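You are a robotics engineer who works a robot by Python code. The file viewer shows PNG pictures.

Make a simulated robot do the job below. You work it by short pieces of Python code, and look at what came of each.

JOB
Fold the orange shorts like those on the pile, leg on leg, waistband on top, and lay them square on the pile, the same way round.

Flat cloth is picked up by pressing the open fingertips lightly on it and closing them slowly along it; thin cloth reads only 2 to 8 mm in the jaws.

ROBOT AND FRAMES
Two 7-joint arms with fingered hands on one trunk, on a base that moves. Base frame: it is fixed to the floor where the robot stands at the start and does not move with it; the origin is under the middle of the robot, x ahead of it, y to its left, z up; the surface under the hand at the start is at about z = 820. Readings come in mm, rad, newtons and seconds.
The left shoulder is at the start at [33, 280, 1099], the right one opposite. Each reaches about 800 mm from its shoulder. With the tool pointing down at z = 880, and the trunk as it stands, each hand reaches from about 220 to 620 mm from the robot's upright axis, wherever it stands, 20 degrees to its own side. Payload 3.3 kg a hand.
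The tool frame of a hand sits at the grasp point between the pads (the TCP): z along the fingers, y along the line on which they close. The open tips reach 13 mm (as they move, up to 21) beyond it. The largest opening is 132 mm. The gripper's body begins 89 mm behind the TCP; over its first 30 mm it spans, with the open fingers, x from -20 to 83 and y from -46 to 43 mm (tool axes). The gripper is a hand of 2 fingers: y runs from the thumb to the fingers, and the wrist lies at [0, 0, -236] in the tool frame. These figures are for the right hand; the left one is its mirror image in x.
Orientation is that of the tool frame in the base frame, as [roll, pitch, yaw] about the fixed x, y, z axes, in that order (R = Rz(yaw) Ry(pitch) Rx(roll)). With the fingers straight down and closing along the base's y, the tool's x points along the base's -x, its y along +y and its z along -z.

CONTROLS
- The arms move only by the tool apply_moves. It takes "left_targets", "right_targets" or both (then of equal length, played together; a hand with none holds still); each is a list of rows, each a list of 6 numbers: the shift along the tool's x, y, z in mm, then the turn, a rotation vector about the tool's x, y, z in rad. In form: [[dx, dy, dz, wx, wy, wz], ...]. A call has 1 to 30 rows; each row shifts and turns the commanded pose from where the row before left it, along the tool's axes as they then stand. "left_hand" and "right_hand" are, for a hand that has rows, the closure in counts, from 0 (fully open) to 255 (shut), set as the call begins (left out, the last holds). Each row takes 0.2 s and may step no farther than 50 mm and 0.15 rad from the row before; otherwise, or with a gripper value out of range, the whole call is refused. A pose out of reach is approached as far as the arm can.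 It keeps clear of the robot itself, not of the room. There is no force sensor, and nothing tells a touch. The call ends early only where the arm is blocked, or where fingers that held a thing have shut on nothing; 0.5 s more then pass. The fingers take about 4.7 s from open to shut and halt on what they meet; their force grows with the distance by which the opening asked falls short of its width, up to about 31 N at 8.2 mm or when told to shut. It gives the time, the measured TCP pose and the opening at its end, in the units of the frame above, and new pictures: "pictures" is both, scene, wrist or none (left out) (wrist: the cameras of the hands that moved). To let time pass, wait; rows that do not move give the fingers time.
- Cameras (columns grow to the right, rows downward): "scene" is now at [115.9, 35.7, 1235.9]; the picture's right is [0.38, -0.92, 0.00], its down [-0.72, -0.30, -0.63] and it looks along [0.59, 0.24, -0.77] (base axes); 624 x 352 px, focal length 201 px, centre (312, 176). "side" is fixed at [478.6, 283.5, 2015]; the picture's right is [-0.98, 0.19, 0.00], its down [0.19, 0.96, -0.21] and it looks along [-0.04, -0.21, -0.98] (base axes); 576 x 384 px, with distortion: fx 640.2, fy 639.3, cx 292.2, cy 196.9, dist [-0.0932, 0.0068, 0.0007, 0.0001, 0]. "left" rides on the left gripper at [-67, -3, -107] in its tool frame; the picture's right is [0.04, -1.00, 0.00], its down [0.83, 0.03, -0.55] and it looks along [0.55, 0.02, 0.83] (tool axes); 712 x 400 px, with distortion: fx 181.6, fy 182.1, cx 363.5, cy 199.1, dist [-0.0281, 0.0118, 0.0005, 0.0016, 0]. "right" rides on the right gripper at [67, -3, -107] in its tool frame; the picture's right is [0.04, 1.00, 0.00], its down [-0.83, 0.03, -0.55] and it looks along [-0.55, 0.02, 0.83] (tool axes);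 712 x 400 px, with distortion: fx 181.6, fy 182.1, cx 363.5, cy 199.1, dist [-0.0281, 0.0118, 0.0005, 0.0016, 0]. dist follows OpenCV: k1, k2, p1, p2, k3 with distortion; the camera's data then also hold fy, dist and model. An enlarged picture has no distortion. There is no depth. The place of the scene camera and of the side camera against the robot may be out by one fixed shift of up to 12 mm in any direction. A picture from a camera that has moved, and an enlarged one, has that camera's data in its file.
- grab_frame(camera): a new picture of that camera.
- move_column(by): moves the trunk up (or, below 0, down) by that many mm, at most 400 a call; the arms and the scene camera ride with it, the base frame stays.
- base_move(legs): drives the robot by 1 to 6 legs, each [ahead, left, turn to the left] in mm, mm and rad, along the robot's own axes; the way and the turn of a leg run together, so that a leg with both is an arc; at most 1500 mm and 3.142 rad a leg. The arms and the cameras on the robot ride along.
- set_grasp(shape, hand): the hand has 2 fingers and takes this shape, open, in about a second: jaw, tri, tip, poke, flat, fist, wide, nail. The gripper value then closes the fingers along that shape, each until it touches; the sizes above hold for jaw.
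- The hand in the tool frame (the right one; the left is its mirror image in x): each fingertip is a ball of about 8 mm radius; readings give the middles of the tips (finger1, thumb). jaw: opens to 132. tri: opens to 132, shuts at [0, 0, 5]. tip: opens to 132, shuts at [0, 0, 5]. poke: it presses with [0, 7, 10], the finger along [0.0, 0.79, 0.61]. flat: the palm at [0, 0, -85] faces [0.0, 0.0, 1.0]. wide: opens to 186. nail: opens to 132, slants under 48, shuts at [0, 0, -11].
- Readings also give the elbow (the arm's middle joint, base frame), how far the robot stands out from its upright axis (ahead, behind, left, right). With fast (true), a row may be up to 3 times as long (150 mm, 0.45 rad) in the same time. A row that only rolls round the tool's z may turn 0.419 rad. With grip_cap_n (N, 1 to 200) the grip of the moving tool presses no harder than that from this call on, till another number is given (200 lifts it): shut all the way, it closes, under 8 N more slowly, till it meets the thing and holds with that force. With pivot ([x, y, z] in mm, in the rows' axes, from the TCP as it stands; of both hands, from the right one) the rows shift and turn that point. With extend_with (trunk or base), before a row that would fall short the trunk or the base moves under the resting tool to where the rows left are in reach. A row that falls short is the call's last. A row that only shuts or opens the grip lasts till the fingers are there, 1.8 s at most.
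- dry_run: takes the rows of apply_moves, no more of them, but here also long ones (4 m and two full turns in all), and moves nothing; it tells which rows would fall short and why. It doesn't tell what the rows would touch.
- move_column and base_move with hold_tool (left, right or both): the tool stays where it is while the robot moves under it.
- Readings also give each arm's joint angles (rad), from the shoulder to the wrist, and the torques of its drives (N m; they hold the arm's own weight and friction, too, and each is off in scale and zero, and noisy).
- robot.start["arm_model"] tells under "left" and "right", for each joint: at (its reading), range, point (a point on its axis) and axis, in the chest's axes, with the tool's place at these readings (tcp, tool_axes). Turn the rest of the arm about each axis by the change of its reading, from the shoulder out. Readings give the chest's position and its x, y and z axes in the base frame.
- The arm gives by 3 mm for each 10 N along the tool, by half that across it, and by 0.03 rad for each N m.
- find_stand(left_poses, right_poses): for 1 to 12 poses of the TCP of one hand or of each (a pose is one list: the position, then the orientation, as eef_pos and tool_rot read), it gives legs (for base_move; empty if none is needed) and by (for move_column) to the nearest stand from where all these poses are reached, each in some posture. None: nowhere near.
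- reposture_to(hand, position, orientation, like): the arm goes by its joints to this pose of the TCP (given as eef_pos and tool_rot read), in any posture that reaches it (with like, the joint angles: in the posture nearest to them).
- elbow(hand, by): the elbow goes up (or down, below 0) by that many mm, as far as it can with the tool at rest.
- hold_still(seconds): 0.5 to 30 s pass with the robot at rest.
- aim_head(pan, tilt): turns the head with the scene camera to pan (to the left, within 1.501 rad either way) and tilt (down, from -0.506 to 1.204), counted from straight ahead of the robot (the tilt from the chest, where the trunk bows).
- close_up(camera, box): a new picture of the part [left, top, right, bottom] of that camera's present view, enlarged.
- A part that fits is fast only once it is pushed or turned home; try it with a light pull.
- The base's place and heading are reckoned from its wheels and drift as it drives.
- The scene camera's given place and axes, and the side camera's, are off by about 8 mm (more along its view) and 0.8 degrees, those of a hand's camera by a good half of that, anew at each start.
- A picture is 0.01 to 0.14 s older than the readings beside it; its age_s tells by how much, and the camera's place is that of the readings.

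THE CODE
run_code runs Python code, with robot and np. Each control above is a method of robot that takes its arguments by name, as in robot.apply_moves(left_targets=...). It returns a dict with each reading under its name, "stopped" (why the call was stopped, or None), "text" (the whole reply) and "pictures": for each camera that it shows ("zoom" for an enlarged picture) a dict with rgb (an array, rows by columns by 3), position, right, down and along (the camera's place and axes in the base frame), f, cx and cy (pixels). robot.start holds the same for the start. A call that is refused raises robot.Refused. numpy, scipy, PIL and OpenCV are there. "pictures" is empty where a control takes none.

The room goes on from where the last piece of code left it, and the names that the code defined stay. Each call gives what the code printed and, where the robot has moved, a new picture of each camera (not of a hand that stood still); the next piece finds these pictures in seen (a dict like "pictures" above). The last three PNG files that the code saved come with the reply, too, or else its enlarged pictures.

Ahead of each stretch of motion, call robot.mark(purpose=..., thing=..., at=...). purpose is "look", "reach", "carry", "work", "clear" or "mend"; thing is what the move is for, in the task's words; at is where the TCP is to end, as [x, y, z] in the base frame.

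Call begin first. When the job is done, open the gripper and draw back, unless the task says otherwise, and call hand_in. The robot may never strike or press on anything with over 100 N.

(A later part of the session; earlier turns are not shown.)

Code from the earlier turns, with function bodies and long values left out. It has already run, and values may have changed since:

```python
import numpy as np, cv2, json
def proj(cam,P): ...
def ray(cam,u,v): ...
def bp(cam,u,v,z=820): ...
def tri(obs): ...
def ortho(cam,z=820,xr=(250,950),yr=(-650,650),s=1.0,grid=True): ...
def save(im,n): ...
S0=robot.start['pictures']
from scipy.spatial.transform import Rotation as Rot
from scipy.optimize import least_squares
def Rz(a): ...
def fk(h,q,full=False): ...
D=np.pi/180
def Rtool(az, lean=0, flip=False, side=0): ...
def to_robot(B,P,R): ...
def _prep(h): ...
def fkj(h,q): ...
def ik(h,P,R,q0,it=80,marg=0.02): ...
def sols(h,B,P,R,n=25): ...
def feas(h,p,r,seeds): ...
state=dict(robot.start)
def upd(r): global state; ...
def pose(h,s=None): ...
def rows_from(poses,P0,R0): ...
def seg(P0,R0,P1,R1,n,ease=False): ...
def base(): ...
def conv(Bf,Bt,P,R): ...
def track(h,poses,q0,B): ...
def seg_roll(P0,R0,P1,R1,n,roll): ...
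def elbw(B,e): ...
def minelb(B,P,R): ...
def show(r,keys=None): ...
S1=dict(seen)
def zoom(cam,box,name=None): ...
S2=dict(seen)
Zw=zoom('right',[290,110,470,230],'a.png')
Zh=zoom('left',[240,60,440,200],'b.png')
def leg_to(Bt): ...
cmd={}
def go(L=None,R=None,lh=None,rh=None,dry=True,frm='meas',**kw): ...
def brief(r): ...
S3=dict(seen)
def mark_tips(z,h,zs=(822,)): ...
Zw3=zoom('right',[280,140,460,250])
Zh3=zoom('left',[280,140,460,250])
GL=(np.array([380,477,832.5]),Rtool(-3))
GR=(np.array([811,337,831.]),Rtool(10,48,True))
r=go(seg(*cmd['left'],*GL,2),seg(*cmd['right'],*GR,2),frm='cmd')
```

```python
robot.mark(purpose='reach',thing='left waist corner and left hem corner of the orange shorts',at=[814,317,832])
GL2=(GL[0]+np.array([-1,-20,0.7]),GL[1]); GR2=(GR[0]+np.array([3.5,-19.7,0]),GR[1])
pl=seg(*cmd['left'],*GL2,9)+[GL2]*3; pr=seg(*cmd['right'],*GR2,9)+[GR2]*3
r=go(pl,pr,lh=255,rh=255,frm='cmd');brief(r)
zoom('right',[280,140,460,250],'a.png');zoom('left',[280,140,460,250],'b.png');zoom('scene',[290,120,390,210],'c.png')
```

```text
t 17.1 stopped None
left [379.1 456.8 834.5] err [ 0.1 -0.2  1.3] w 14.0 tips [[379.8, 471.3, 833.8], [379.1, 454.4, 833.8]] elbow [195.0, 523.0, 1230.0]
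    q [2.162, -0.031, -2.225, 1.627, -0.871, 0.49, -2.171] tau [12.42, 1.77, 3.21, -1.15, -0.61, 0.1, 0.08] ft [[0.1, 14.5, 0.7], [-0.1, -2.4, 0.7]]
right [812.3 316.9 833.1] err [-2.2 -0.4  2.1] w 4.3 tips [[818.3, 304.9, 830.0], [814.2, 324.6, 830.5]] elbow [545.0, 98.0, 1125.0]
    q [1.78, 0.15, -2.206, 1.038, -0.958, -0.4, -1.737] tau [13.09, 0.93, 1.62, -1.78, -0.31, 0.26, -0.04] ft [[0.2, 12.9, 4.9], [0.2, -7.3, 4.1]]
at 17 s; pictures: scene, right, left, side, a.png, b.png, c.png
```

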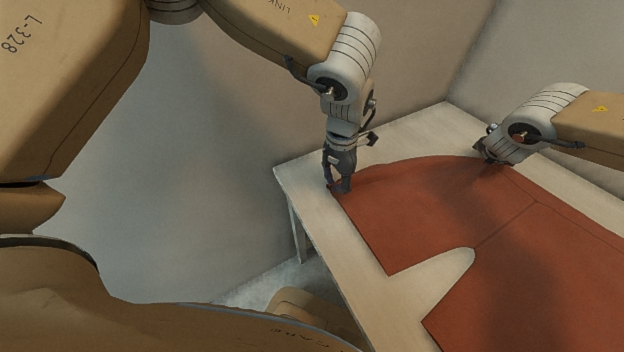

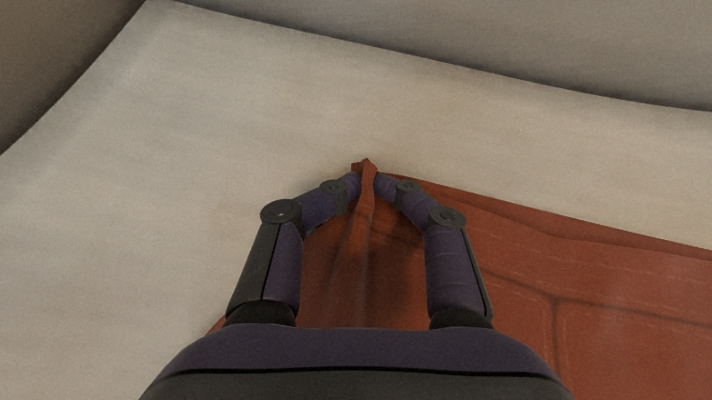

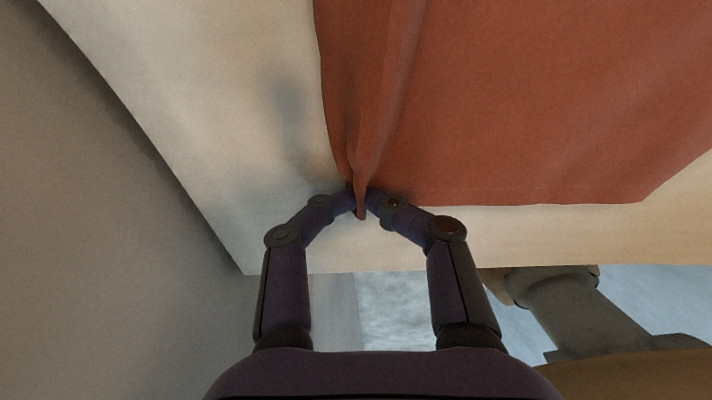

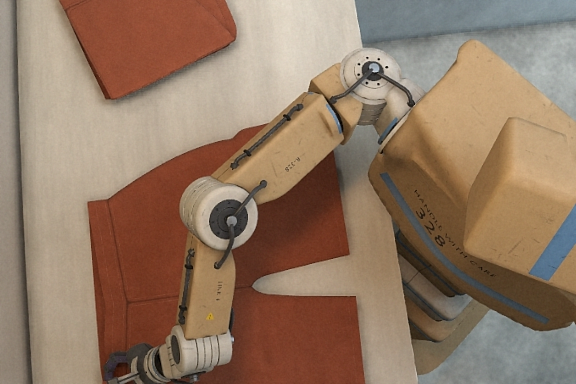

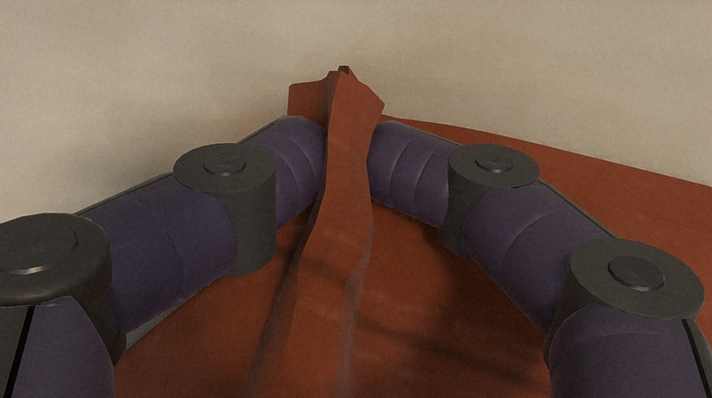

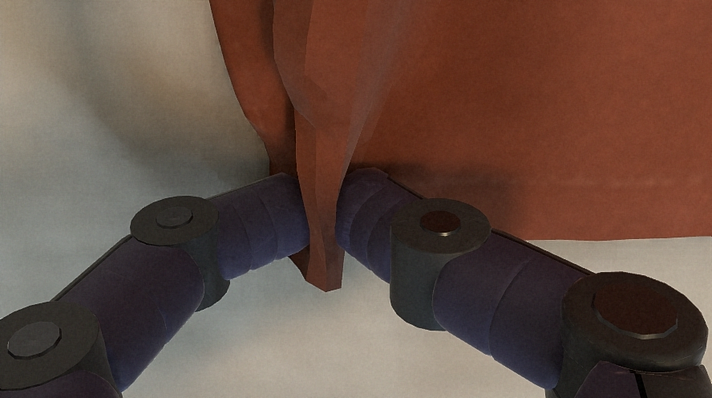

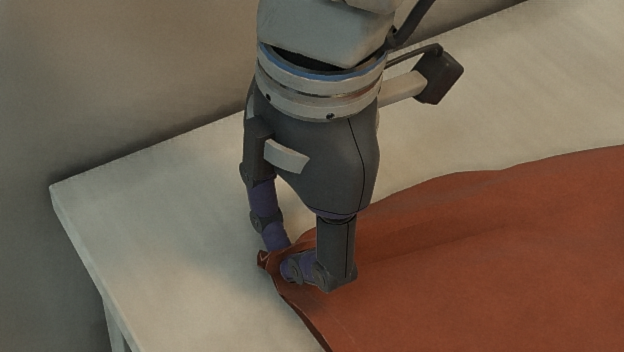

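```python
ca=np.array([np.cos(-3.15*D),np.sin(-3.15*D),0]); cu=np.array([-ca[1],ca[0],0]); C0=np.array([532,183.5,0])
def su(P): d=np.array(P)-C0; return round(d@ca,1),round(d@cu,1)
def W(s,u,z): return C0+s*ca+u*cu+np.array([0,0,z])
print(su(pose('left')[0]),su(pose('right')[0]))
sL=su(pose('left')[0])[0]; sR=su(pose('right')[0])[0]
def spline(P0,R0,vias,R1,n):
    from scipy.interpolate import CubicSpline
    pts=np.array([P0]+list(vias),float);d=np.r_[0,np.cumsum(np.linalg.norm(np.diff(pts,axis=0),axis=1))];d/=d[-1]
    cs=CubicSpline(d,pts,bc_type='natural');rv=Rot.from_matrix(R0.T@R1).as_rotvec();out=[]
    for i in range(1,n+1):
        t=i/n;t=0.5*t+0.5*(3*t*t-2*t**3)
        out.append((cs(t),R0@Rot.from_rotvec(rv*t).as_matrix()))
    return out
robot.mark(purpose='work',thing='fold the left leg of the orange shorts onto the right leg',at=[798,21,840])
pl=spline(*cmd['left'],[W(sL+2,220,910),W(sL+5,140,1005)],Rtool(-3,4),13)
pr=spline(*cmd['right'],[W(sR-1,133,865),W(sR-3,105,905)],Rtool(6,48,True),13)
r=go(pl,pr,frm='cmd');brief(r)
```

```text
(np.float64(-167.7), np.float64(264.5)) (np.float64(272.5), np.float64(148.6))
t 20.2 stopped None
left [ 377.3  332.2 1005.7] err [ 0.1 -0.   0.7] w 11.7 tips [[378.3, 346.5, 1003.6], [377.2, 329.6, 1004.2]] elbow [154.0, 440.0, 1319.0]
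    q [2.555, -0.164, -1.869, 1.56, -1.03, 0.846, -1.974] tau [9.29, 6.1, 3.73, -3.61, 0.05, -0.07, 0.09] ft [[-0.1, 14.3, 2.1], [0.1, -2.6, 1.5]]
right [805.5 272.4 905. ] err [-1.4 -1.1  0. ] w 3.9 tips [[810.0, 260.7, 900.9], [808.2, 278.7, 901.5]] elbow [554.0, 61.0, 1178.0]
    q [1.969, 0.276, -2.135, 1.292, -1.175, -0.401, -1.607] tau [16.5, 0.88, 3.54, -2.46, -0.07, -0.77, -0.01] ft [[-0.8, 12.1, 5.2], [-0.3, -6.0, 4.8]]
at 20 s; pictures: scene, right, left, side
```

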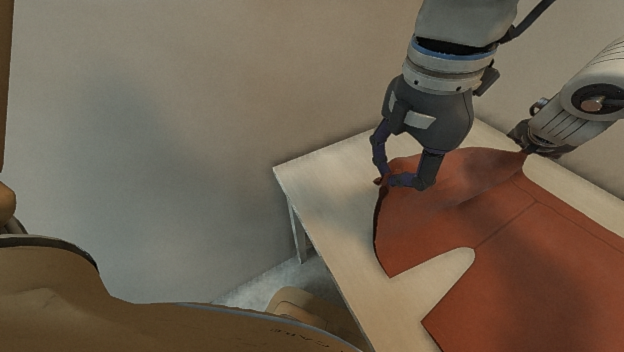

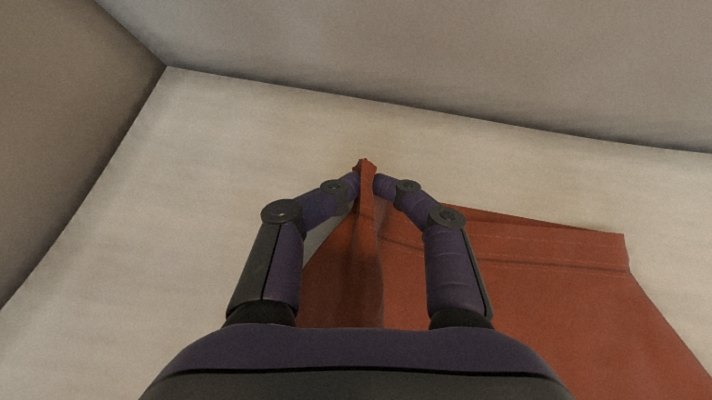

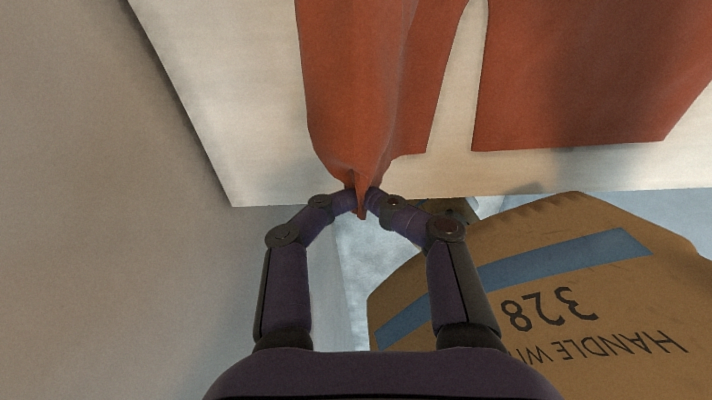

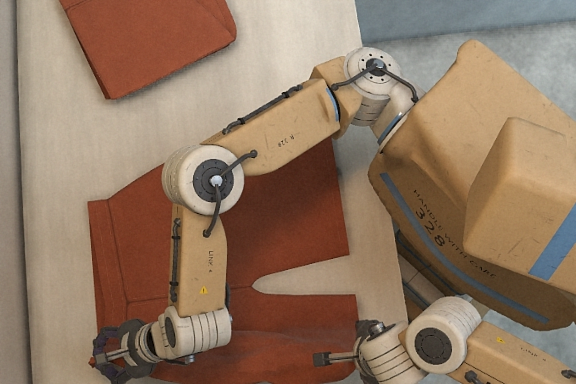

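```python
zoom('scene',[340,110,580,300],'a.png');zoom('scene',[355,150,435,220],'b.png');zoom('scene',[480,115,570,200],'c.png')
```

```text
at 21 s; pictures: a.png, b.png, c.png
```

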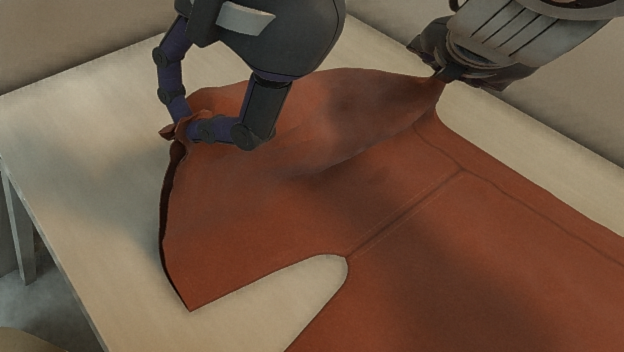

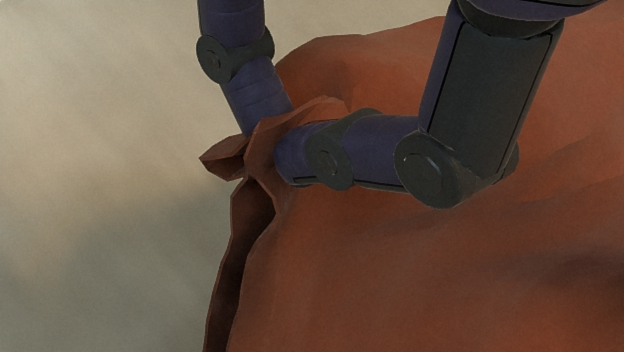

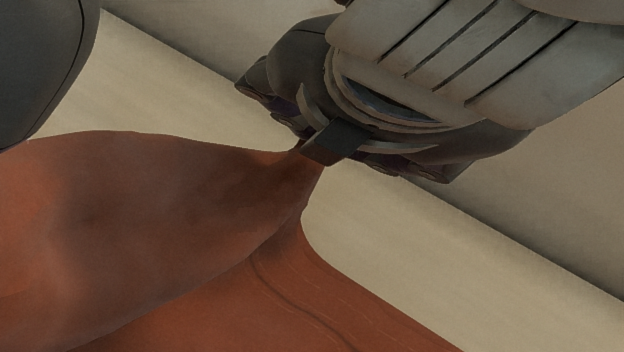

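```python
b=base();t=np.array([b[0],b[1],0])-210*cu
r=upd(robot.base_move(legs=[leg_to((t[0],t[1],b[2]))]))
cmd={};brief(r);print(base(),su(pose('left')[0]),su(pose('right')[0]))
```

```text
t 23.1 stopped None
left [ 364.3  125.7 1005.6] err None w 11.7 tips [[365.4, 140.0, 1003.5], [364.1, 123.1, 1004.1]] elbow [142.0, 235.0, 1319.0]
    q [2.553, -0.164, -1.868, 1.562, -1.03, 0.845, -1.972] tau [9.8, 6.31, 3.63, -3.43, -0.02, -0.09, 0.01] ft [[-0.1, 14.3, 2.1], [0.1, -2.6, 1.5]]
right [792.9  65.4 905.3] err None w 3.9 tips [[797.4, 53.7, 901.2], [795.7, 71.7, 901.9]] elbow [541.0, -146.0, 1179.0]
    q [1.969, 0.278, -2.135, 1.292, -1.176, -0.403, -1.607] tau [16.27, 0.14, 3.44, -2.74, 0.01, -0.65, -0.07] ft [[-0.8, 12.1, 5.2], [-0.3, -6.0, 4.8]]
(98.1, -54.6, 36.03904531372878) (np.float64(-164.3), np.float64(-66.9)) (np.float64(267.0), np.float64(-103.6))
at 23 s; pictures: scene, right, left, side
```

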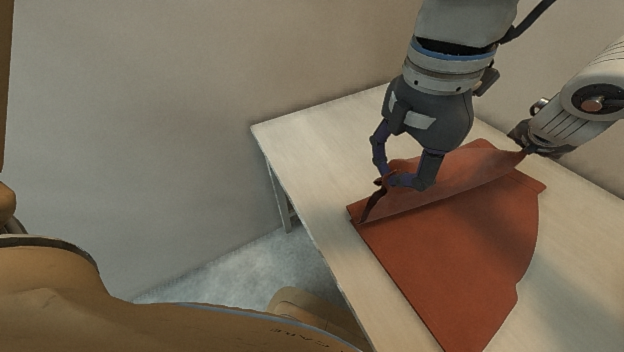

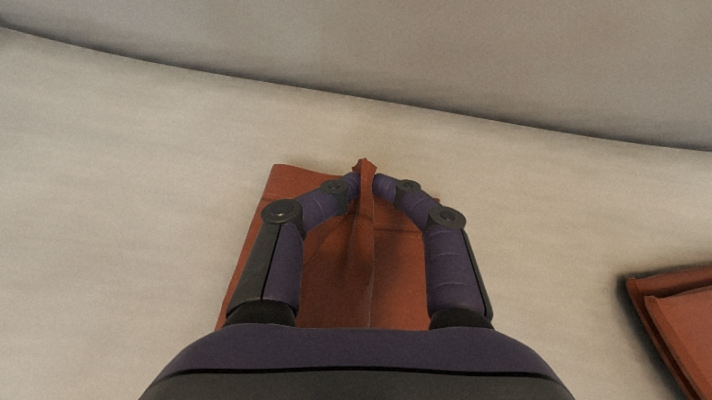

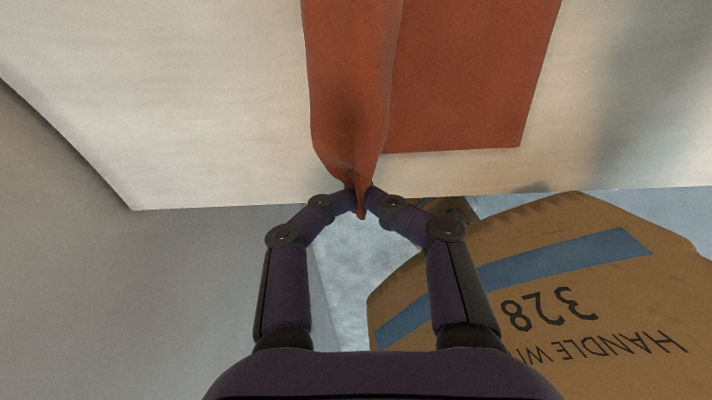

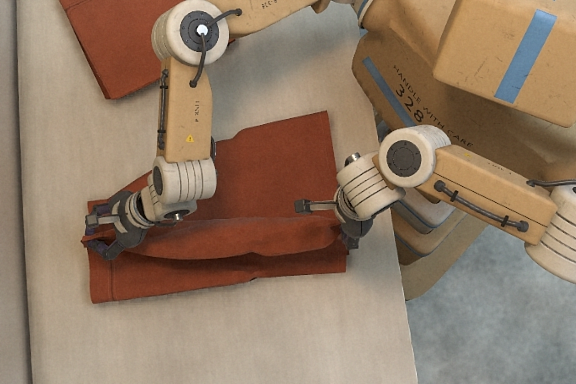

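```python
S4=dict(seen)
zoom('scene',[330,120,570,280],'a.png');zoom('side',[70,170,380,330],'b.png');zoom('scene',[335,160,425,240],'c.png')
```

```text
at 24 s; pictures: a.png, b.png, c.png
```

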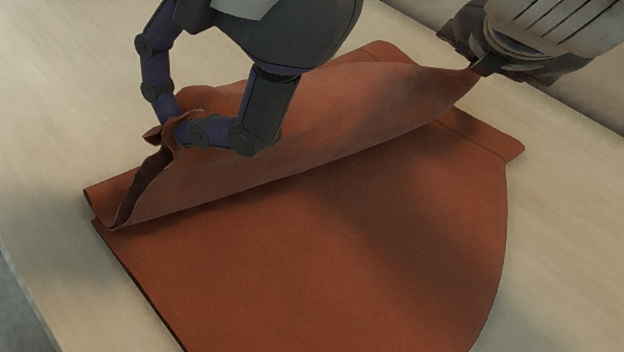

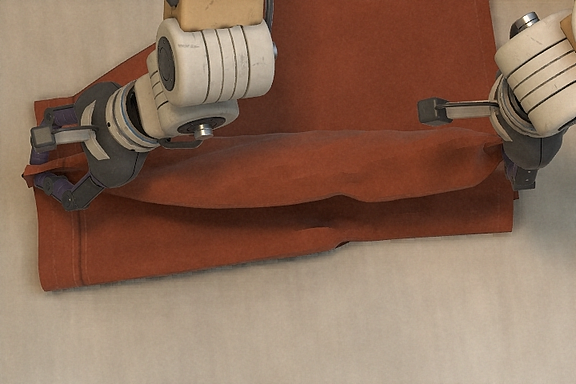

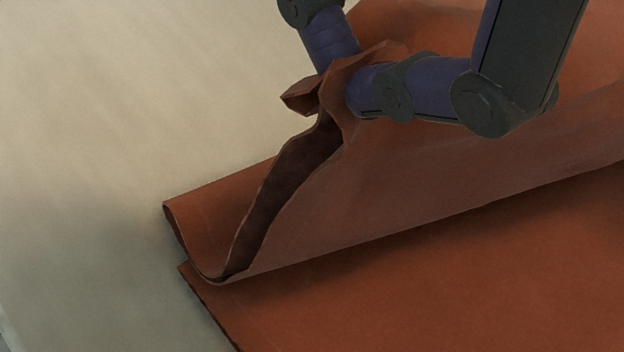

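```python
b=base();B2=(90,-165,b[2])
EL=(W(-167,-250-6,858),Rtool(-3,10)); ER=(W(272,-138+3,856),Rtool(-3,46,True))
print(track('left',[pose('left'),EL,(W(-167,-268,838),EL[1])],state['left_joint angles'],B2))
print(track('right',[pose('right'),ER,(W(272,-145,838),ER[1])],state['right_joint angles'],B2))
r=upd(robot.base_move(legs=[leg_to(B2)],hold_tool='both'))
cmd={};brief(r);print(base(),su(pose('left')[0]),su(pose('right')[0]))
if r['stopped'] is None:
    r=go(seg(*pose('left'),*EL,14,True),seg(*pose('right'),*ER,14,True));brief(r)
```

```text
[(array([ 2.53,  0.  , -2.1 ,  1.53, -1.02,  0.87, -2.26]), np.float64(0.0), array([ 225.,  256., 1318.])), (array([ 2.26, -0.37, -1.85,  1.78, -0.93,  0.29, -1.6 ]), np.float64(0.3), array([ 248.,  149., 1246.])), (array([ 1.89, -0.38, -1.6 ,  1.68, -1.38,  0.05, -1.75]), np.float64(1.6), array([ 284.,  146., 1163.]))]
[(array([ 1.76, -0.27, -2.55,  0.35, -1.01,  0.17, -1.74]), np.float64(38.8), array([ 299., -161., 1071.])), (array([ 1.48, -0.36, -2.55,  0.05, -1.13,  0.24, -1.93]), np.float64(176.4), array([ 284., -157., 1014.])), (array([ 1.61, -0.26, -2.55,  0.27, -1.04,  0.11, -1.66]), np.float64(10.3), array([ 309., -188., 1069.]))]
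t 26.8 stopped None
left [ 365.2  126.7 1005.6] err None w 11.7 tips [[366.3, 141.0, 1003.5], [365.0, 124.1, 1004.1]] elbow [123.0, 189.0, 1318.0]
    q [2.534, -0.03, -2.04, 1.557, -1.016, 0.852, -2.183] tau [11.75, 4.84, 4.01, -3.06, -0.06, -0.15, 0.1] ft [[-0.1, 14.3, 2.1], [0.1, -2.6, 1.5]]
right [794.2  67.4 905. ] err None w 3.9 tips [[798.7, 55.7, 901.0], [797.0, 73.7, 901.5]] elbow [476.0, -135.0, 1132.0]
    q [1.81, -0.117, -2.199, 0.553, -1.098, -0.161, -1.862] tau [18.35, 1.75, 1.21, -3.0, 0.31, -0.78, 0.02] ft [[-0.8, 12.1, 5.2], [-0.3, -6.0, 4.8]]
(88.4, -140.9, 35.92445375470262) (np.float64(-163.4), np.float64(-65.9)) (np.float64(268.2), np.float64(-101.5))
NOT MOVED: left hand would fall short: row 9, 10, 11, 12, 13, 14 (row 9: the arm would meet the robot's body; short by 10.0 mm and 0.0 rad; no clear posture reaches the last pose from here; it does with the base -71.0 mm ahead and -71.0 to the left; it does with the tool turned by [-0.262, 0.017, -0.052] rad about the base axes; with extend_with the robot looks for a place from which the rows are in reach)
left fingertips at the last pose, as now bent (base frame): [[353.0, -49.0, 856.0], [352.0, -65.0, 856.0]]
right fingertips at the last pose, as now bent (base frame): [[798.0, 21.0, 852.0], [798.0, 39.0, 853.0]]
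at 27 s; pictures: scene, side
```

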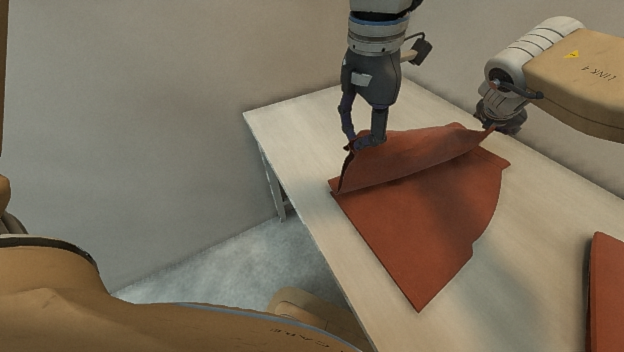

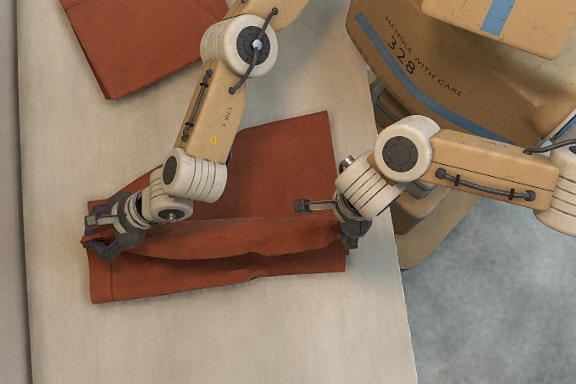

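```python
def test(B,h,ps,verbose=False):
    b=base();P,R_=pose(h);path=[]
    for p,r in ps:
        p,r=conv(B,b,p,r);n=max(1,int(max(np.linalg.norm(p-P)/100,Rot.from_matrix(R_.T@r).magnitude()/0.4))+1)
        path+=seg(P,R_,p,r,n);P,R_=p,r
    d=robot.dry_run(**{h+'_targets':rows_from(path,*pose(h))})
    t=d['text'].split('\n')[0]
    return 'ok' if 'every row' in t else (t if verbose else t[t.find('('):][:85])
PLe=W(-167,-268,840);PRe=W(272,-143,838)
b=base()
for sd_ in (-15,-22,-30):
    print('here side',sd_,test(b,'left',[(PLe,Rtool(-3,5,False,sd_))]))
for B in [(100,-141,24),(100,-141,16),(90,-170,26),(85,-200,30),(70,-200,36),(90,-120,5)]:
    print(B,to_robot(B,PLe,np.eye(3))[0].round())
    for ln,sd_ in [(0,0),(8,0),(0,15)]:
        print('   L',ln,sd_,test(B,'left',[pose('left'),(PLe,Rtool(-3,ln,False,sd_))]))
    for az,ln,sd_ in [(-3,48,0),(5,48,15),(20,48,0)]:
        print('   R',az,ln,sd_,test(B,'right',[(PRe,Rtool(az,ln,True,sd_))]))
```

```text
here side -15 ok
here side -22 ok
here side -30 ok
(100, -141, 24) [256. -42. 840.]
   L 0 0 (row 4: the arm would meet the robot's body; short by 31.0 mm and 0.0 rad; the last p
   L 8 0 (row 4: the arm would meet the robot's body; short by 33.0 mm and 0.017 rad; the last
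   L 0 15 (row 3: the arm would meet the robot's body; short by 16.0 mm and 0.017 rad; no clear
   R -3 48 0 (row 2: joint 7 at its end (1 is at the shoulder); short by 30.0 mm and 0.017 rad; th
   R 5 48 15 ok
   R 20 48 0 ok
(100, -141, 16) [259.  -6. 840.]
   L 0 0 ok
   L 8 0 ok
   L 0 15 (row 5: the arm would meet the robot's body; short by 76.0 mm and 0.087 rad; no clear
   R -3 48 0 (row 2: joint 7 at its end (1 is at the shoulder); short by 38.0 mm and 0.035 rad; no
   R 5 48 15 (row 3: joint 7 at its end (1 is at the shoulder); short by 20.0 mm and 0.035 rad; th
   R 20 48 0 (row 3: joint 7 at its end (1 is at the shoulder); short by 38.0 mm and 0.105 rad; th
(90, -170, 26) [276. -29. 840.]
   L 0 0 (row 4: the arm would meet the robot's body; short by 22.0 mm and 0.0 rad; the last p
   L 8 0 (row 4: the arm would meet the robot's body; short by 10.0 mm and 0.0 rad; another po
   L 0 15 (row 3: the arm would meet the robot's body; short by 8.0 mm and 0.0 rad; no clear po
   R -3 48 0 (row 2: joint 7 at its end (1 is at the shoulder); short by 56.0 mm and 0.0 rad; the 
   R 5 48 15 ok
   R 20 48 0 ok
(85, -200, 30) [292. -24. 840.]
   L 0 0 (row 4: the arm would meet the robot's body; short by 10.0 mm and 0.0 rad; another po
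   L 8 0 ok
   L 0 15 (row 3: the arm would meet the robot's body; short by 7.0 mm and 0.0 rad; no clear po
   R -3 48 0 (row 2: joint 7 at its end (1 is at the shoulder); short by 58.0 mm and 0.035 rad; no
   R 5 48 15 ok
   R 20 48 0 ok
(70, -200, 36) [300. -64. 840.]
   L 0 0 (row 4: the arm would meet the robot's body; short by 75.0 mm and 0.017 rad; the last
   L 8 0 (row 4: the arm would meet the robot's body; short by 31.0 mm and 0.017 rad; the last
   L 0 15 (row 3: the arm would meet the robot's body; short by 53.0 mm and 0.07 rad; no clear 
   R -3 48 0 (row 1: joint 7 at its end (1 is at the shoulder); short by 26.0 mm and 0.052 rad; th
   R 5 48 15 ok
   R 20 48 0 ok
(90, -120, 5) [263.  22. 840.]
   L 0 0 ok
   L 8 0 ok
   L 0 15 (row 5: the arm would meet the robot's body; short by 54.0 mm and 0.07 rad; no clear 
   R -3 48 0 (row 2: joint 7 at its end (1 is at the shoulder); short by 40.0 mm and 0.052 rad; no
   R 5 48 15 (row 3: the arm would meet the robot's body; short by 64.0 mm and 0.105 rad; no clear
   R 20 48 0 (row 3: the arm would meet the robot's body; short by 72.0 mm and 0.175 rad; no clear
at 27 s; pictures: scene, side
```

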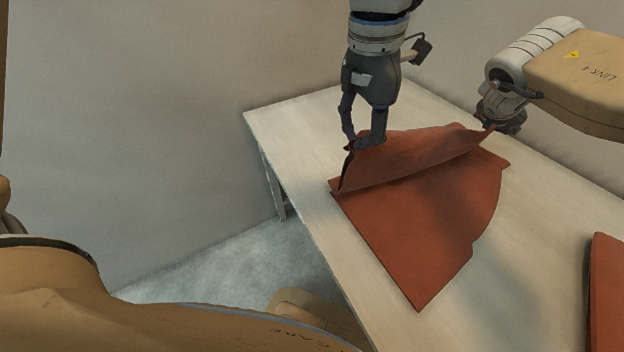

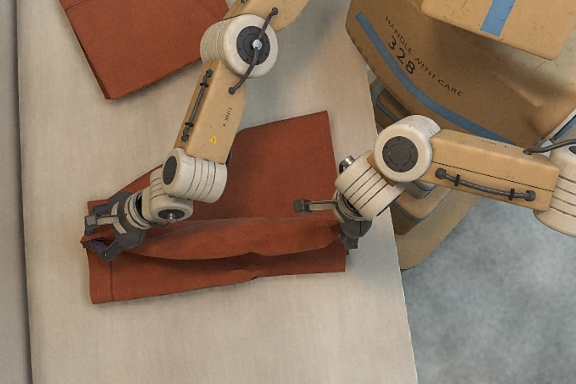

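```python
best=None
for ln,sd_ in [(10,-8),(5,-10),(10,-10),(5,-12),(10,-12),(5,-15)]:
    R1=Rtool(-3,ln,False,sd_)
    ps=seg(*pose('left'),W(-167,-256,858),R1,14,True)+[(W(-167,-268,838),R1)]
    t=robot.dry_run(left_targets=rows_from(ps,*pose('left')))['text'].split('\n')[0]
    print(ln,sd_,t[:120])
    if best is None and 'every' in t: best=R1
EL=(W(-167,-254,860),best); ER=(W(272,-134,858),Rtool(-3,46,True,8))
if best is not None:
    r=go(seg(*pose('left'),*EL,14,True),seg(*pose('right'),*ER,14,True));brief(r)
```

```text
10 -8 left hand would fall short: row 13, 14, 15 (row 13: the arm would meet the robot's body; short by 13.0 mm and 0.017 rad;
5 -10 left hand would fall short: row 13, 14, 15 (row 13: the arm would meet the robot's body; short by 13.0 mm and 0.017 rad;
10 -10 left hand would fall short: row 15 (row 15: the arm would meet the robot's body; short by 22.0 mm and 0.0 rad; the last 
5 -12 left hand would fall short: row 15 (row 15: the arm would meet the robot's body; short by 23.0 mm and 0.0 rad; the last 
10 -12 left hand would fall short: row 15 (row 15: the arm would meet the robot's body; short by 10.0 mm and 0.0 rad; another p
5 -15 every row is in reach
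t 30.7 stopped None
left [352.  -61.3 859.6] err [ 0.7 -0.4 -0.4] w 11.7 tips [[353.0, -48.1, 853.9], [351.9, -64.2, 858.8]] elbow [207.0, 175.0, 1219.0]
    q [2.11, -0.239, -1.847, 1.737, -0.813, 0.353, -1.703] tau [9.97, 3.9, 5.96, -0.94, 0.69, 0.13, 0.07] ft [[-0.1, 14.3, 2.1], [0.1, -2.6, 1.5]]
right [796.2  34.2 858. ] err [-0.  -0.6  0. ] w 3.9 tips [[798.8, 22.6, 852.2], [799.8, 40.5, 855.3]] elbow [510.0, -170.0, 1120.0]
    q [1.751, 0.058, -2.058, 0.787, -1.098, -0.368, -1.639] tau [17.85, 0.51, 2.08, -2.54, 0.4, -0.79, -0.03] ft [[-0.8, 12.1, 5.2], [-0.3, -6.0, 4.8]]
at 31 s; pictures: scene, right, left, side
```

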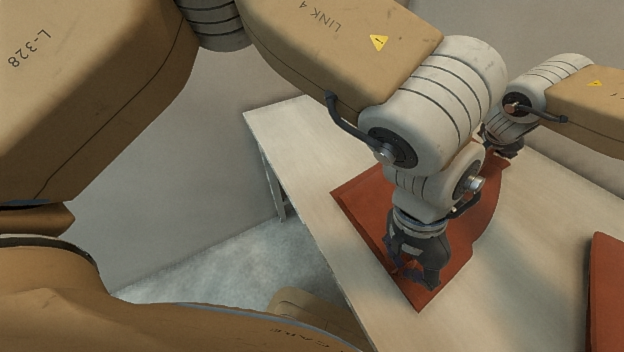

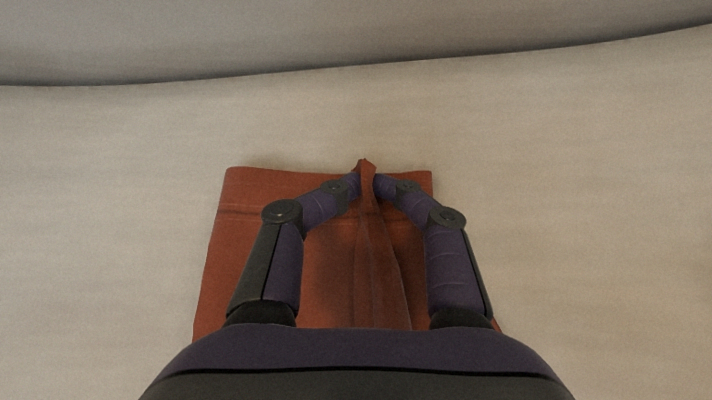

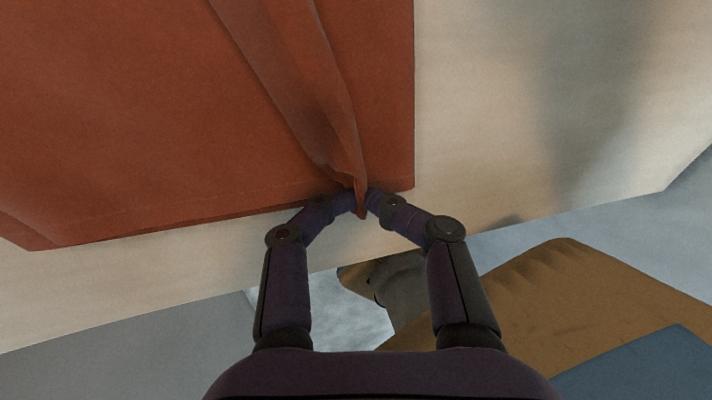

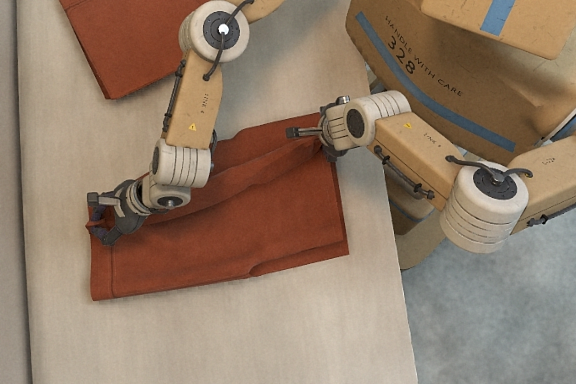

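```python
S5=dict(seen)
Z=zoom('side',[70,90,380,320],'a.png')
save(ortho(Z,z=826,xr=(280,880),yr=(-180,260),s=1.5),'b.png')
zoom('left',[180,0,480,260],'c.png')
```

```text
at 31 s; pictures: a.png, b.png, c.png
```

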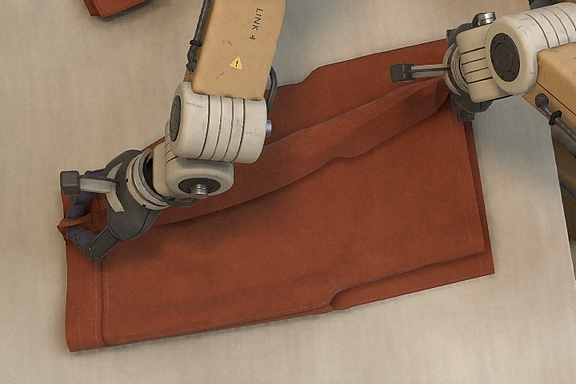

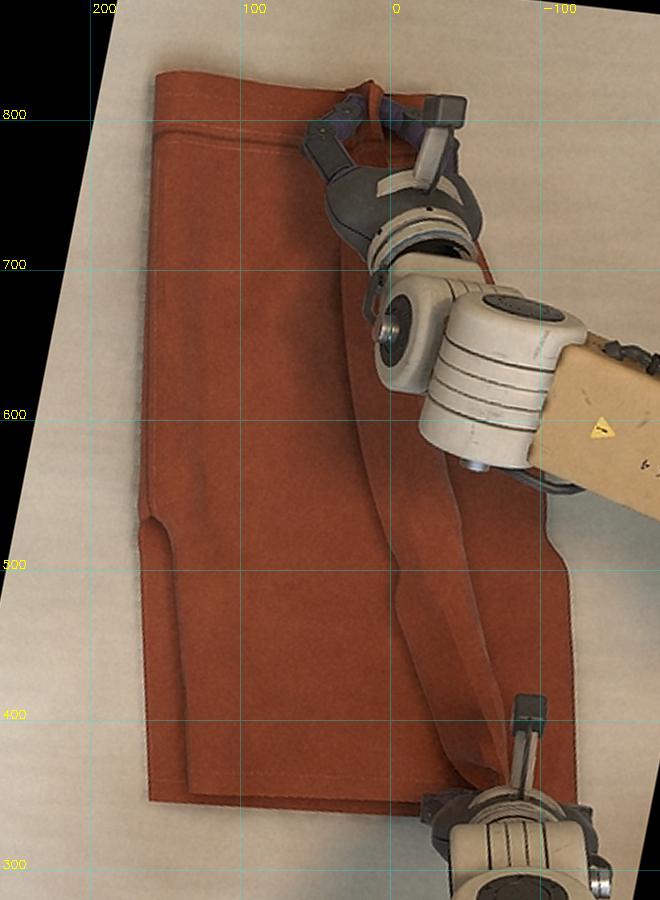

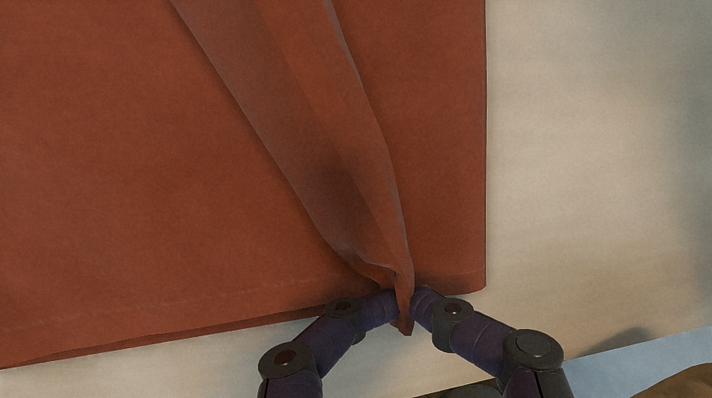

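```python
def crop_sheet(items,n,sc=8,half=9):
    tiles=[]
    for nm,cam,u,v in items:
        M=np.array([[sc,0,-(u-half)*sc],[0,sc,-(v-half)*sc]],float)
        t=cv2.warpAffine(cam['rgb'],M,(2*half*sc,2*half*sc),flags=cv2.INTER_CUBIC)
        t=np.ascontiguousarray(t);cv2.drawMarker(t,(half*sc,half*sc),(0,255,0),0,10,1);cv2.putText(t,nm,(2,12),0,0.42,(255,255,0),1);tiles.append(t)
    while len(tiles)%9: tiles.append(np.zeros_like(tiles[0]))
    save(np.vstack([np.hstack(tiles[i:i+9]) for i in range(0,len(tiles),9)]),n)
SS={0:S0,1:S1,2:S2,3:S3,4:S4,5:S5}
OB=[(0,'right','TNR',34,54),(0,'right','TNL',640,124),(0,'right','TFR',199,278),(0,'right','HRo',312,136),(0,'right','HRi',432,147),(0,'right','HLi',460,150),(0,'right','HLo',571,161),(0,'right','CR',424.5,211),(0,'right','WR',352,270),
(0,'left','TNL',211,141),(0,'left','HLo',236,95),(0,'left','HLi',388,97),(0,'left','HRi',424,98),(0,'left','HRo',576,101),
(0,'side','HRo',328,110),(0,'side','HRi',348,255),(0,'side','HLi',355,290),(0,'side','CR',252,285),(0,'side','WR',87.5,200),
(0,'scene','TNL',143,165),(0,'scene','TFL',276,67),(0,'scene','TFR',613,139),(0,'scene','HLo',191,153),(0,'scene','HLi',273,187),(0,'scene','HRi',298,197),(0,'scene','HRo',421,247),(0,'scene','CR',316,146),(0,'scene','WR',402,109),
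(1,'right','TFR',493,26),(1,'right','WR',164,174),(1,'left','HRo',569,68),(1,'left','HRi',352,208),(1,'left','HLi',319,229),(1,'left','HLo',233,288),(1,'left','CR',227,121),
(2,'right','TFL',254,58),(2,'right','WR',625,224),(2,'left','TNL',263,194),(2,'left','HLo',312.5,131),(2,'left','HLi',555,120),(2,'left','HRi',619,115),(2,'scene','TNL',288,160),(2,'scene','TFL',452,97),(2,'scene','HLi',410,267),(2,'scene','HRi',439,304),(2,'scene','CR',486,237),
(3,'right','TFL',195,29.5),(3,'scene','TNL',273,167),(3,'scene','TFL',445,101),
(5,'left','HRo',414,189),(5,'left','TNR',663,191),(5,'scene','TNL',243,112),(5,'scene','HRo',418,312),(5,'scene','HRi',330,193)]
crop_sheet([(f'{s}{c[:2]}{n}',SS[s][c],u,v) for s,c,n,u,v in OB],'a.png')
```

```text
at 31 s; pictures: a.png
```

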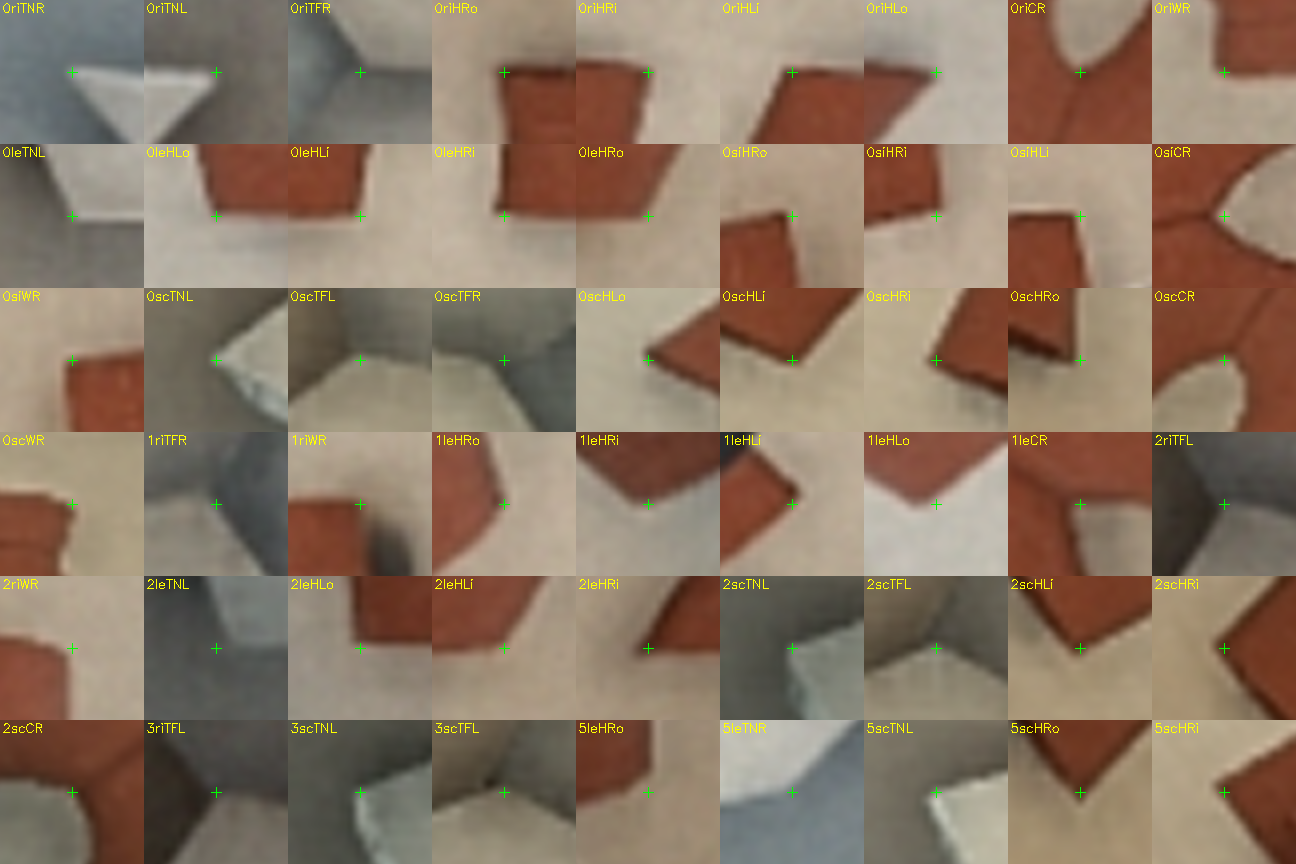

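```python
cor=[(-2,-5),(4,3),(3,-6),(-7,-5),(4,-4),(-6,-4),(1,2),(0,0),(-8,4),(2,4),(-5,-2),(0,0),(-9,-3),(-3,0),(-5,-5),(7,-6),(-3,-3),(-8,0),
(-7,1),(-1,-2),(-12,-5),(-12,3),(-4,-3),(3,6),(-6,2),(-3,1),(10,1),(3,2),(-14,-7),(4,-4),(0,3),(-4,3),(8,-10),(-19,4),(-8,0),(1,0),
(-3,-1),(18,-2),(-6,-6),(1,4),(-14,8),(-5,1),(-4,-3),(-2,9),(-10,-2),(6,-2),(-2,0),(-6,0),(-12,-5),(4,-12),(-2,0),(-8,3),(0,10),(-10,-3)]
OB2=[(s,c,n,u+a/8+0.5,v+b_/8+0.5) for (s,c,n,u,v),(a,b_) in zip(OB,cor)]
CAMS=['left','right','scene','side']
def fixcam(cam,c6,off=None):
    A=np.array([cam['right'],cam['down'],cam['along']]).T
    pos=cam['position']+A@c6[:3];A=A@Rot.from_rotvec(c6[3:]*D).as_matrix()
    if off is not None:
        Rr=Rz(off[2]*D);pos=Rr@pos+np.array([off[0],off[1],0]);A=Rr@A
    o=dict(cam);o.update(position=pos,right=A[:,0],down=A[:,1],along=A[:,2]);return o
PT0={'TNR':(212,-602,819.5),'TNL':(274,603,819.5),'TFR':(910,-645,819.5),'TFL':(976,570,819.5),'HRo':(327,-121,826),'HRi':(341,157,824),'HLi':(345,226,824),'HLo':(358,508,826),'CR':(532,183,823),'WR':(820,-31,830)}
names=list(PT0);stops={2:0,3:1,5:2}
# tips (told frame) at stop 3
def tipsW(P,R_,ft): return [P+R_@np.array(t) for t in ft]
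tipobs=[('left',Zh3,(380.2,506.5,844.8),(196,207)),('left',Zh3,(377.4,441.6,845.8),(513,196)),('right',Zw3,(809.5,373.6,855.6),(165,151)),('right',Zw3,(822.5,307.3,854.6),(492,163))]
def unpack(x): return x[:24].reshape(4,6),x[24:33].reshape(3,3),x[33:].reshape(-1,3)
def res(x):
    C,O,Pp=unpack(x);out=[]
    for s,c,n,u,v in OB2:
        cam=fixcam(SS[s][c],C[CAMS.index(c)],O[stops[s]] if (s in stops and c!='side') else None)
        out+=list((proj(cam,Pp[names.index(n)])-(u,v))/(0.5 if n[0]=='T' else 0.8))
    for c,Zz,T,uv in tipobs: out+=list((proj(fixcam(Zz,C[CAMS.index(c)]),T)-uv)/5)
    for i,(a,b_) in enumerate([(3,0.35),(3,0.35),(8,0.6),(8,0.6)]): out+=list(C[i,:3]/a)+list(C[i,3:]/b_)
    out+=list((O/np.array([10,10,1.0])).ravel())
    for n,p in zip(names,Pp): out.append((p[2]-PT0[n][2])/(0.7 if n[0]=='T' else 4))
    return np.array(out)
x0=np.r_[np.zeros(33),np.array([PT0[n] for n in names],float).ravel()]
sol=least_squares(res,x0,loss='soft_l1');C,O,Pp=unpack(sol.x)
np.set_printoptions(suppress=True,linewidth=150)
print(C.round(2));print(O.round(2));PT={n:p for n,p in zip(names,Pp)}
for n in names:print(n,PT[n].round(1))
rr_=res(sol.x);print('rms',np.sqrt(np.mean(rr_[:2*len(OB2)]**2)),rr_[2*len(OB2):2*len(OB2)+8].round(1))
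CC={c:C[i] for i,c in enumerate(CAMS)}
```

```text
[[-3.28 -5.45 -4.83 -0.3  -0.29  0.16]
 [ 0.04  5.14 -0.74  0.27 -0.14  0.29]
 [ 6.89  4.83 -3.35 -0.28 -0.12  0.24]
 [ 0.34 -0.61  3.54 -0.07 -0.05 -0.21]]
[[-1.1  -0.72 -0.26]
 [-1.72 -0.64 -0.26]
 [-3.81 -3.51 -0.46]]
TNR [ 210.2 -607.   819.2]
TNL [281.7 606.5 820.2]
TFR [ 905.4 -646.8  819.4]
TFL [976.2 570.3 819.4]
HRo [ 329.7 -123.5  825.7]
HRi [345.9 161.2 822.2]
HLi [349.5 227.8 822.7]
HLo [365.9 511.  828.2]
CR [535.9 183.8 822.4]
WR [816.1 -32.5 827.7]
rms 0.5373277697234372 [ 0.1 -0.1 -0.3  0.1 -0.6  0.6  0.9 -0.5]
at 31 s; pictures: none, as the robot has not moved
```

```python
L1=(cmd['left'][0]+np.array([-3,4,-17]),cmd['left'][1]); R1=(cmd['right'][0]+np.array([1,-3,-15]),cmd['right'][1])
r=go(seg(*cmd['left'],*L1,4),seg(*cmd['right'],*R1,4),frm='cmd');brief(r)
robot.mark(purpose='clear',thing='left leg of the orange shorts',at=[797,25,850])
L2=(L1[0]+np.array([0,-5,7]),L1[1]); R2=(R1[0]+np.array([0,-5,4]),R1[1])
r=go(seg(*L1,*L2,7),seg(*R1,*R2,7),lh=170,rh=170,frm='cmd');brief(r)
Z=zoom('side',[70,90,380,320],'a.png')
zoom('right',[220,100,520,330],'b.png');zoom('left',[180,0,480,260],'c.png')
```

```text
t 32.6 stopped None
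left [349.2 -57.1 844.9] err [ 0.9 -0.2  1.9] w 11.3 tips [[350.2, -43.9, 839.2], [349.1, -60.0, 844.1]] elbow [209.0, 179.0, 1210.0]
    q [2.077, -0.234, -1.874, 1.756, -0.801, 0.309, -1.71] tau [9.28, 1.75, 4.68, -0.21, 0.38, 0.38, 0.07] ft [[-0.1, 14.3, 2.1], [0.1, -2.6, 1.5]]
right [796.5  31.  843.7] err [-0.7 -0.8  0.7] w 3.9 tips [[799.1, 19.4, 837.9], [800.1, 37.3, 841.0]] elbow [512.0, -172.0, 1112.0]
    q [1.724, 0.068, -2.066, 0.799, -1.073, -0.386, -1.63] tau [17.05, 0.19, 1.97, -2.53, 0.53, -0.61, -0.05] ft [[-0.8, 12.1, 5.2], [-0.3, -6.0, 4.8]]
t 34.6 stopped None
left [348.1 -62.1 849.4] err [-0.2 -0.2 -0.6] w 46.8 tips [[350.1, -31.5, 836.4], [347.1, -93.4, 853.4]] elbow [209.0, 176.0, 1213.0]
    q [2.087, -0.241, -1.859, 1.754, -0.808, 0.318, -1.698] tau [10.74, 3.46, 5.36, -1.63, 0.44, -0.17, 0.04] ft [[0.1, 33.0, 4.7], [-0.3, -31.3, 4.2]]
right [797.1  26.6 846.4] err [-0.1 -0.2 -0.6] w 44.9 tips [[799.0, -2.2, 838.9], [802.2, 56.8, 846.7]] elbow [516.0, -177.0, 1116.0]
    q [1.737, 0.089, -2.063, 0.836, -1.082, -0.396, -1.618] tau [17.32, 0.0, 2.49, -2.3, 0.3, -0.47, -0.08] ft [[-0.1, 29.4, 4.9], [-0.4, -30.2, 5.2]]
at 35 s; pictures: scene, right, left, side, a.png, b.png, c.png
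```

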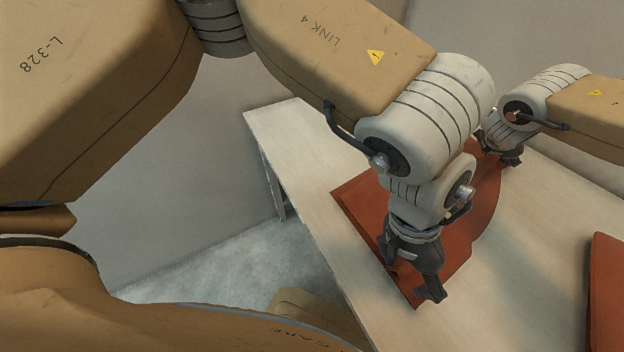

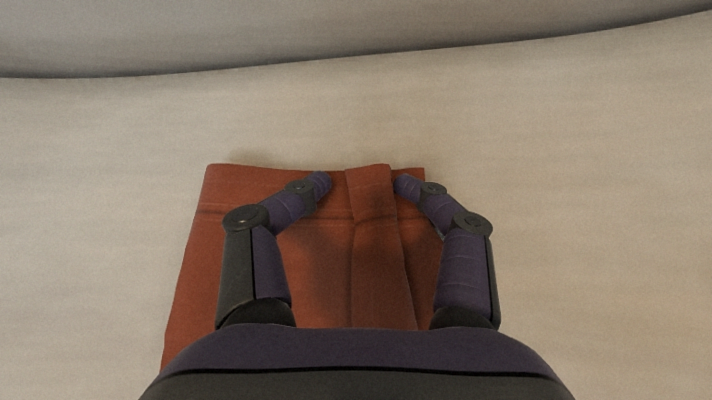

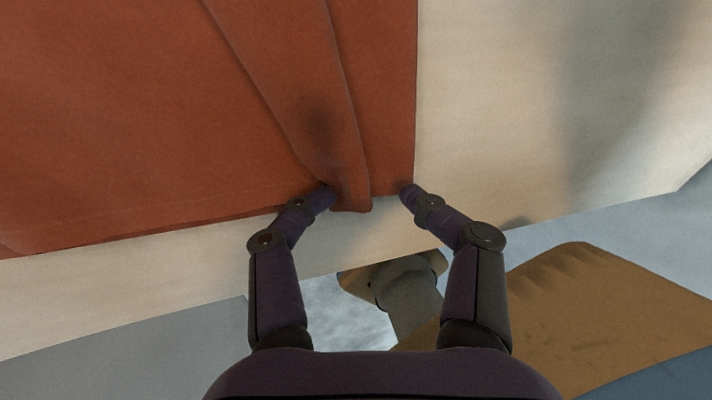

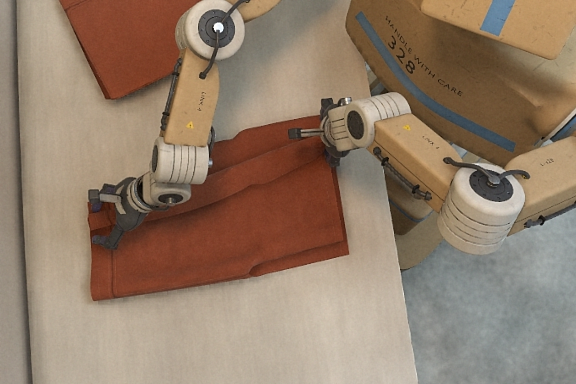

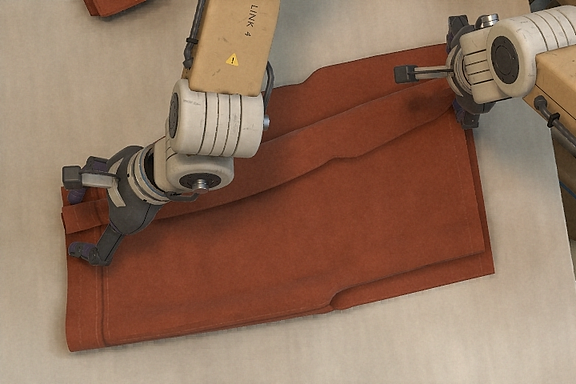

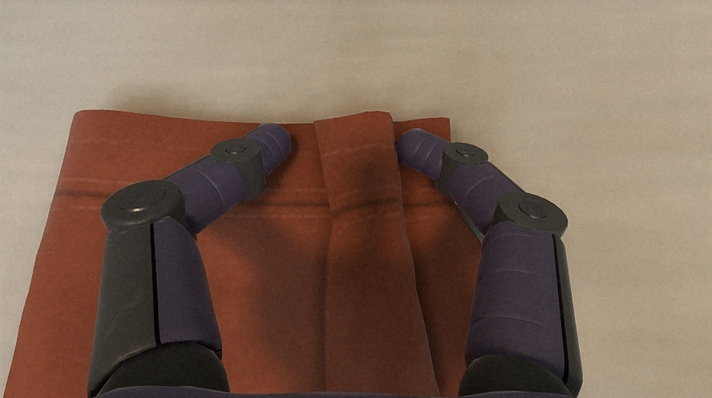

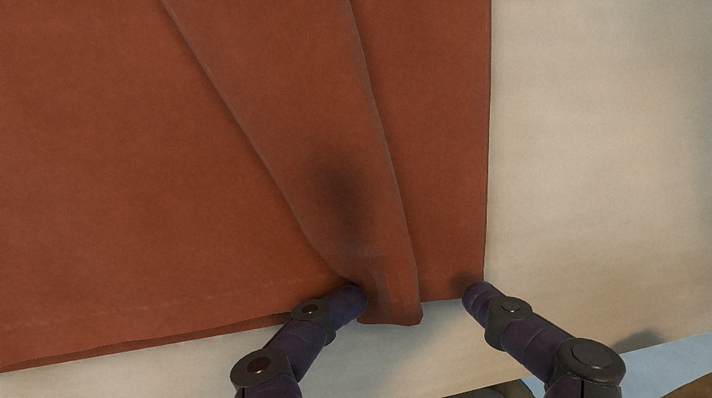

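```python
S6=dict(seen)
OFF=O[2].copy()
def fx(cam,c): return fixcam(cam,CC[c],None if c=='side' else OFF)
def told(P):  # true -> told
    P=np.array(P,float);return Rz(-OFF[2]*D)@(P-np.array([OFF[0],OFF[1],0]))
def true(P): return Rz(OFF[2]*D)@np.array(P,float)+np.array([OFF[0],OFF[1],0])
kw=dict(z=832,xr=(280,880),yr=(-180,220),s=1.3)
save(np.hstack([ortho(fx(Z,'side'),**kw),ortho(fx(S6['right'],'right'),**kw),ortho(fx(S6['left'],'left'),**kw)]),'a.png')
zoom('scene',[370,225,470,315],'b.png');zoom('scene',[450,120,530,260],'c.png')
```

```text
at 35 s; pictures: a.png, b.png, c.png
```

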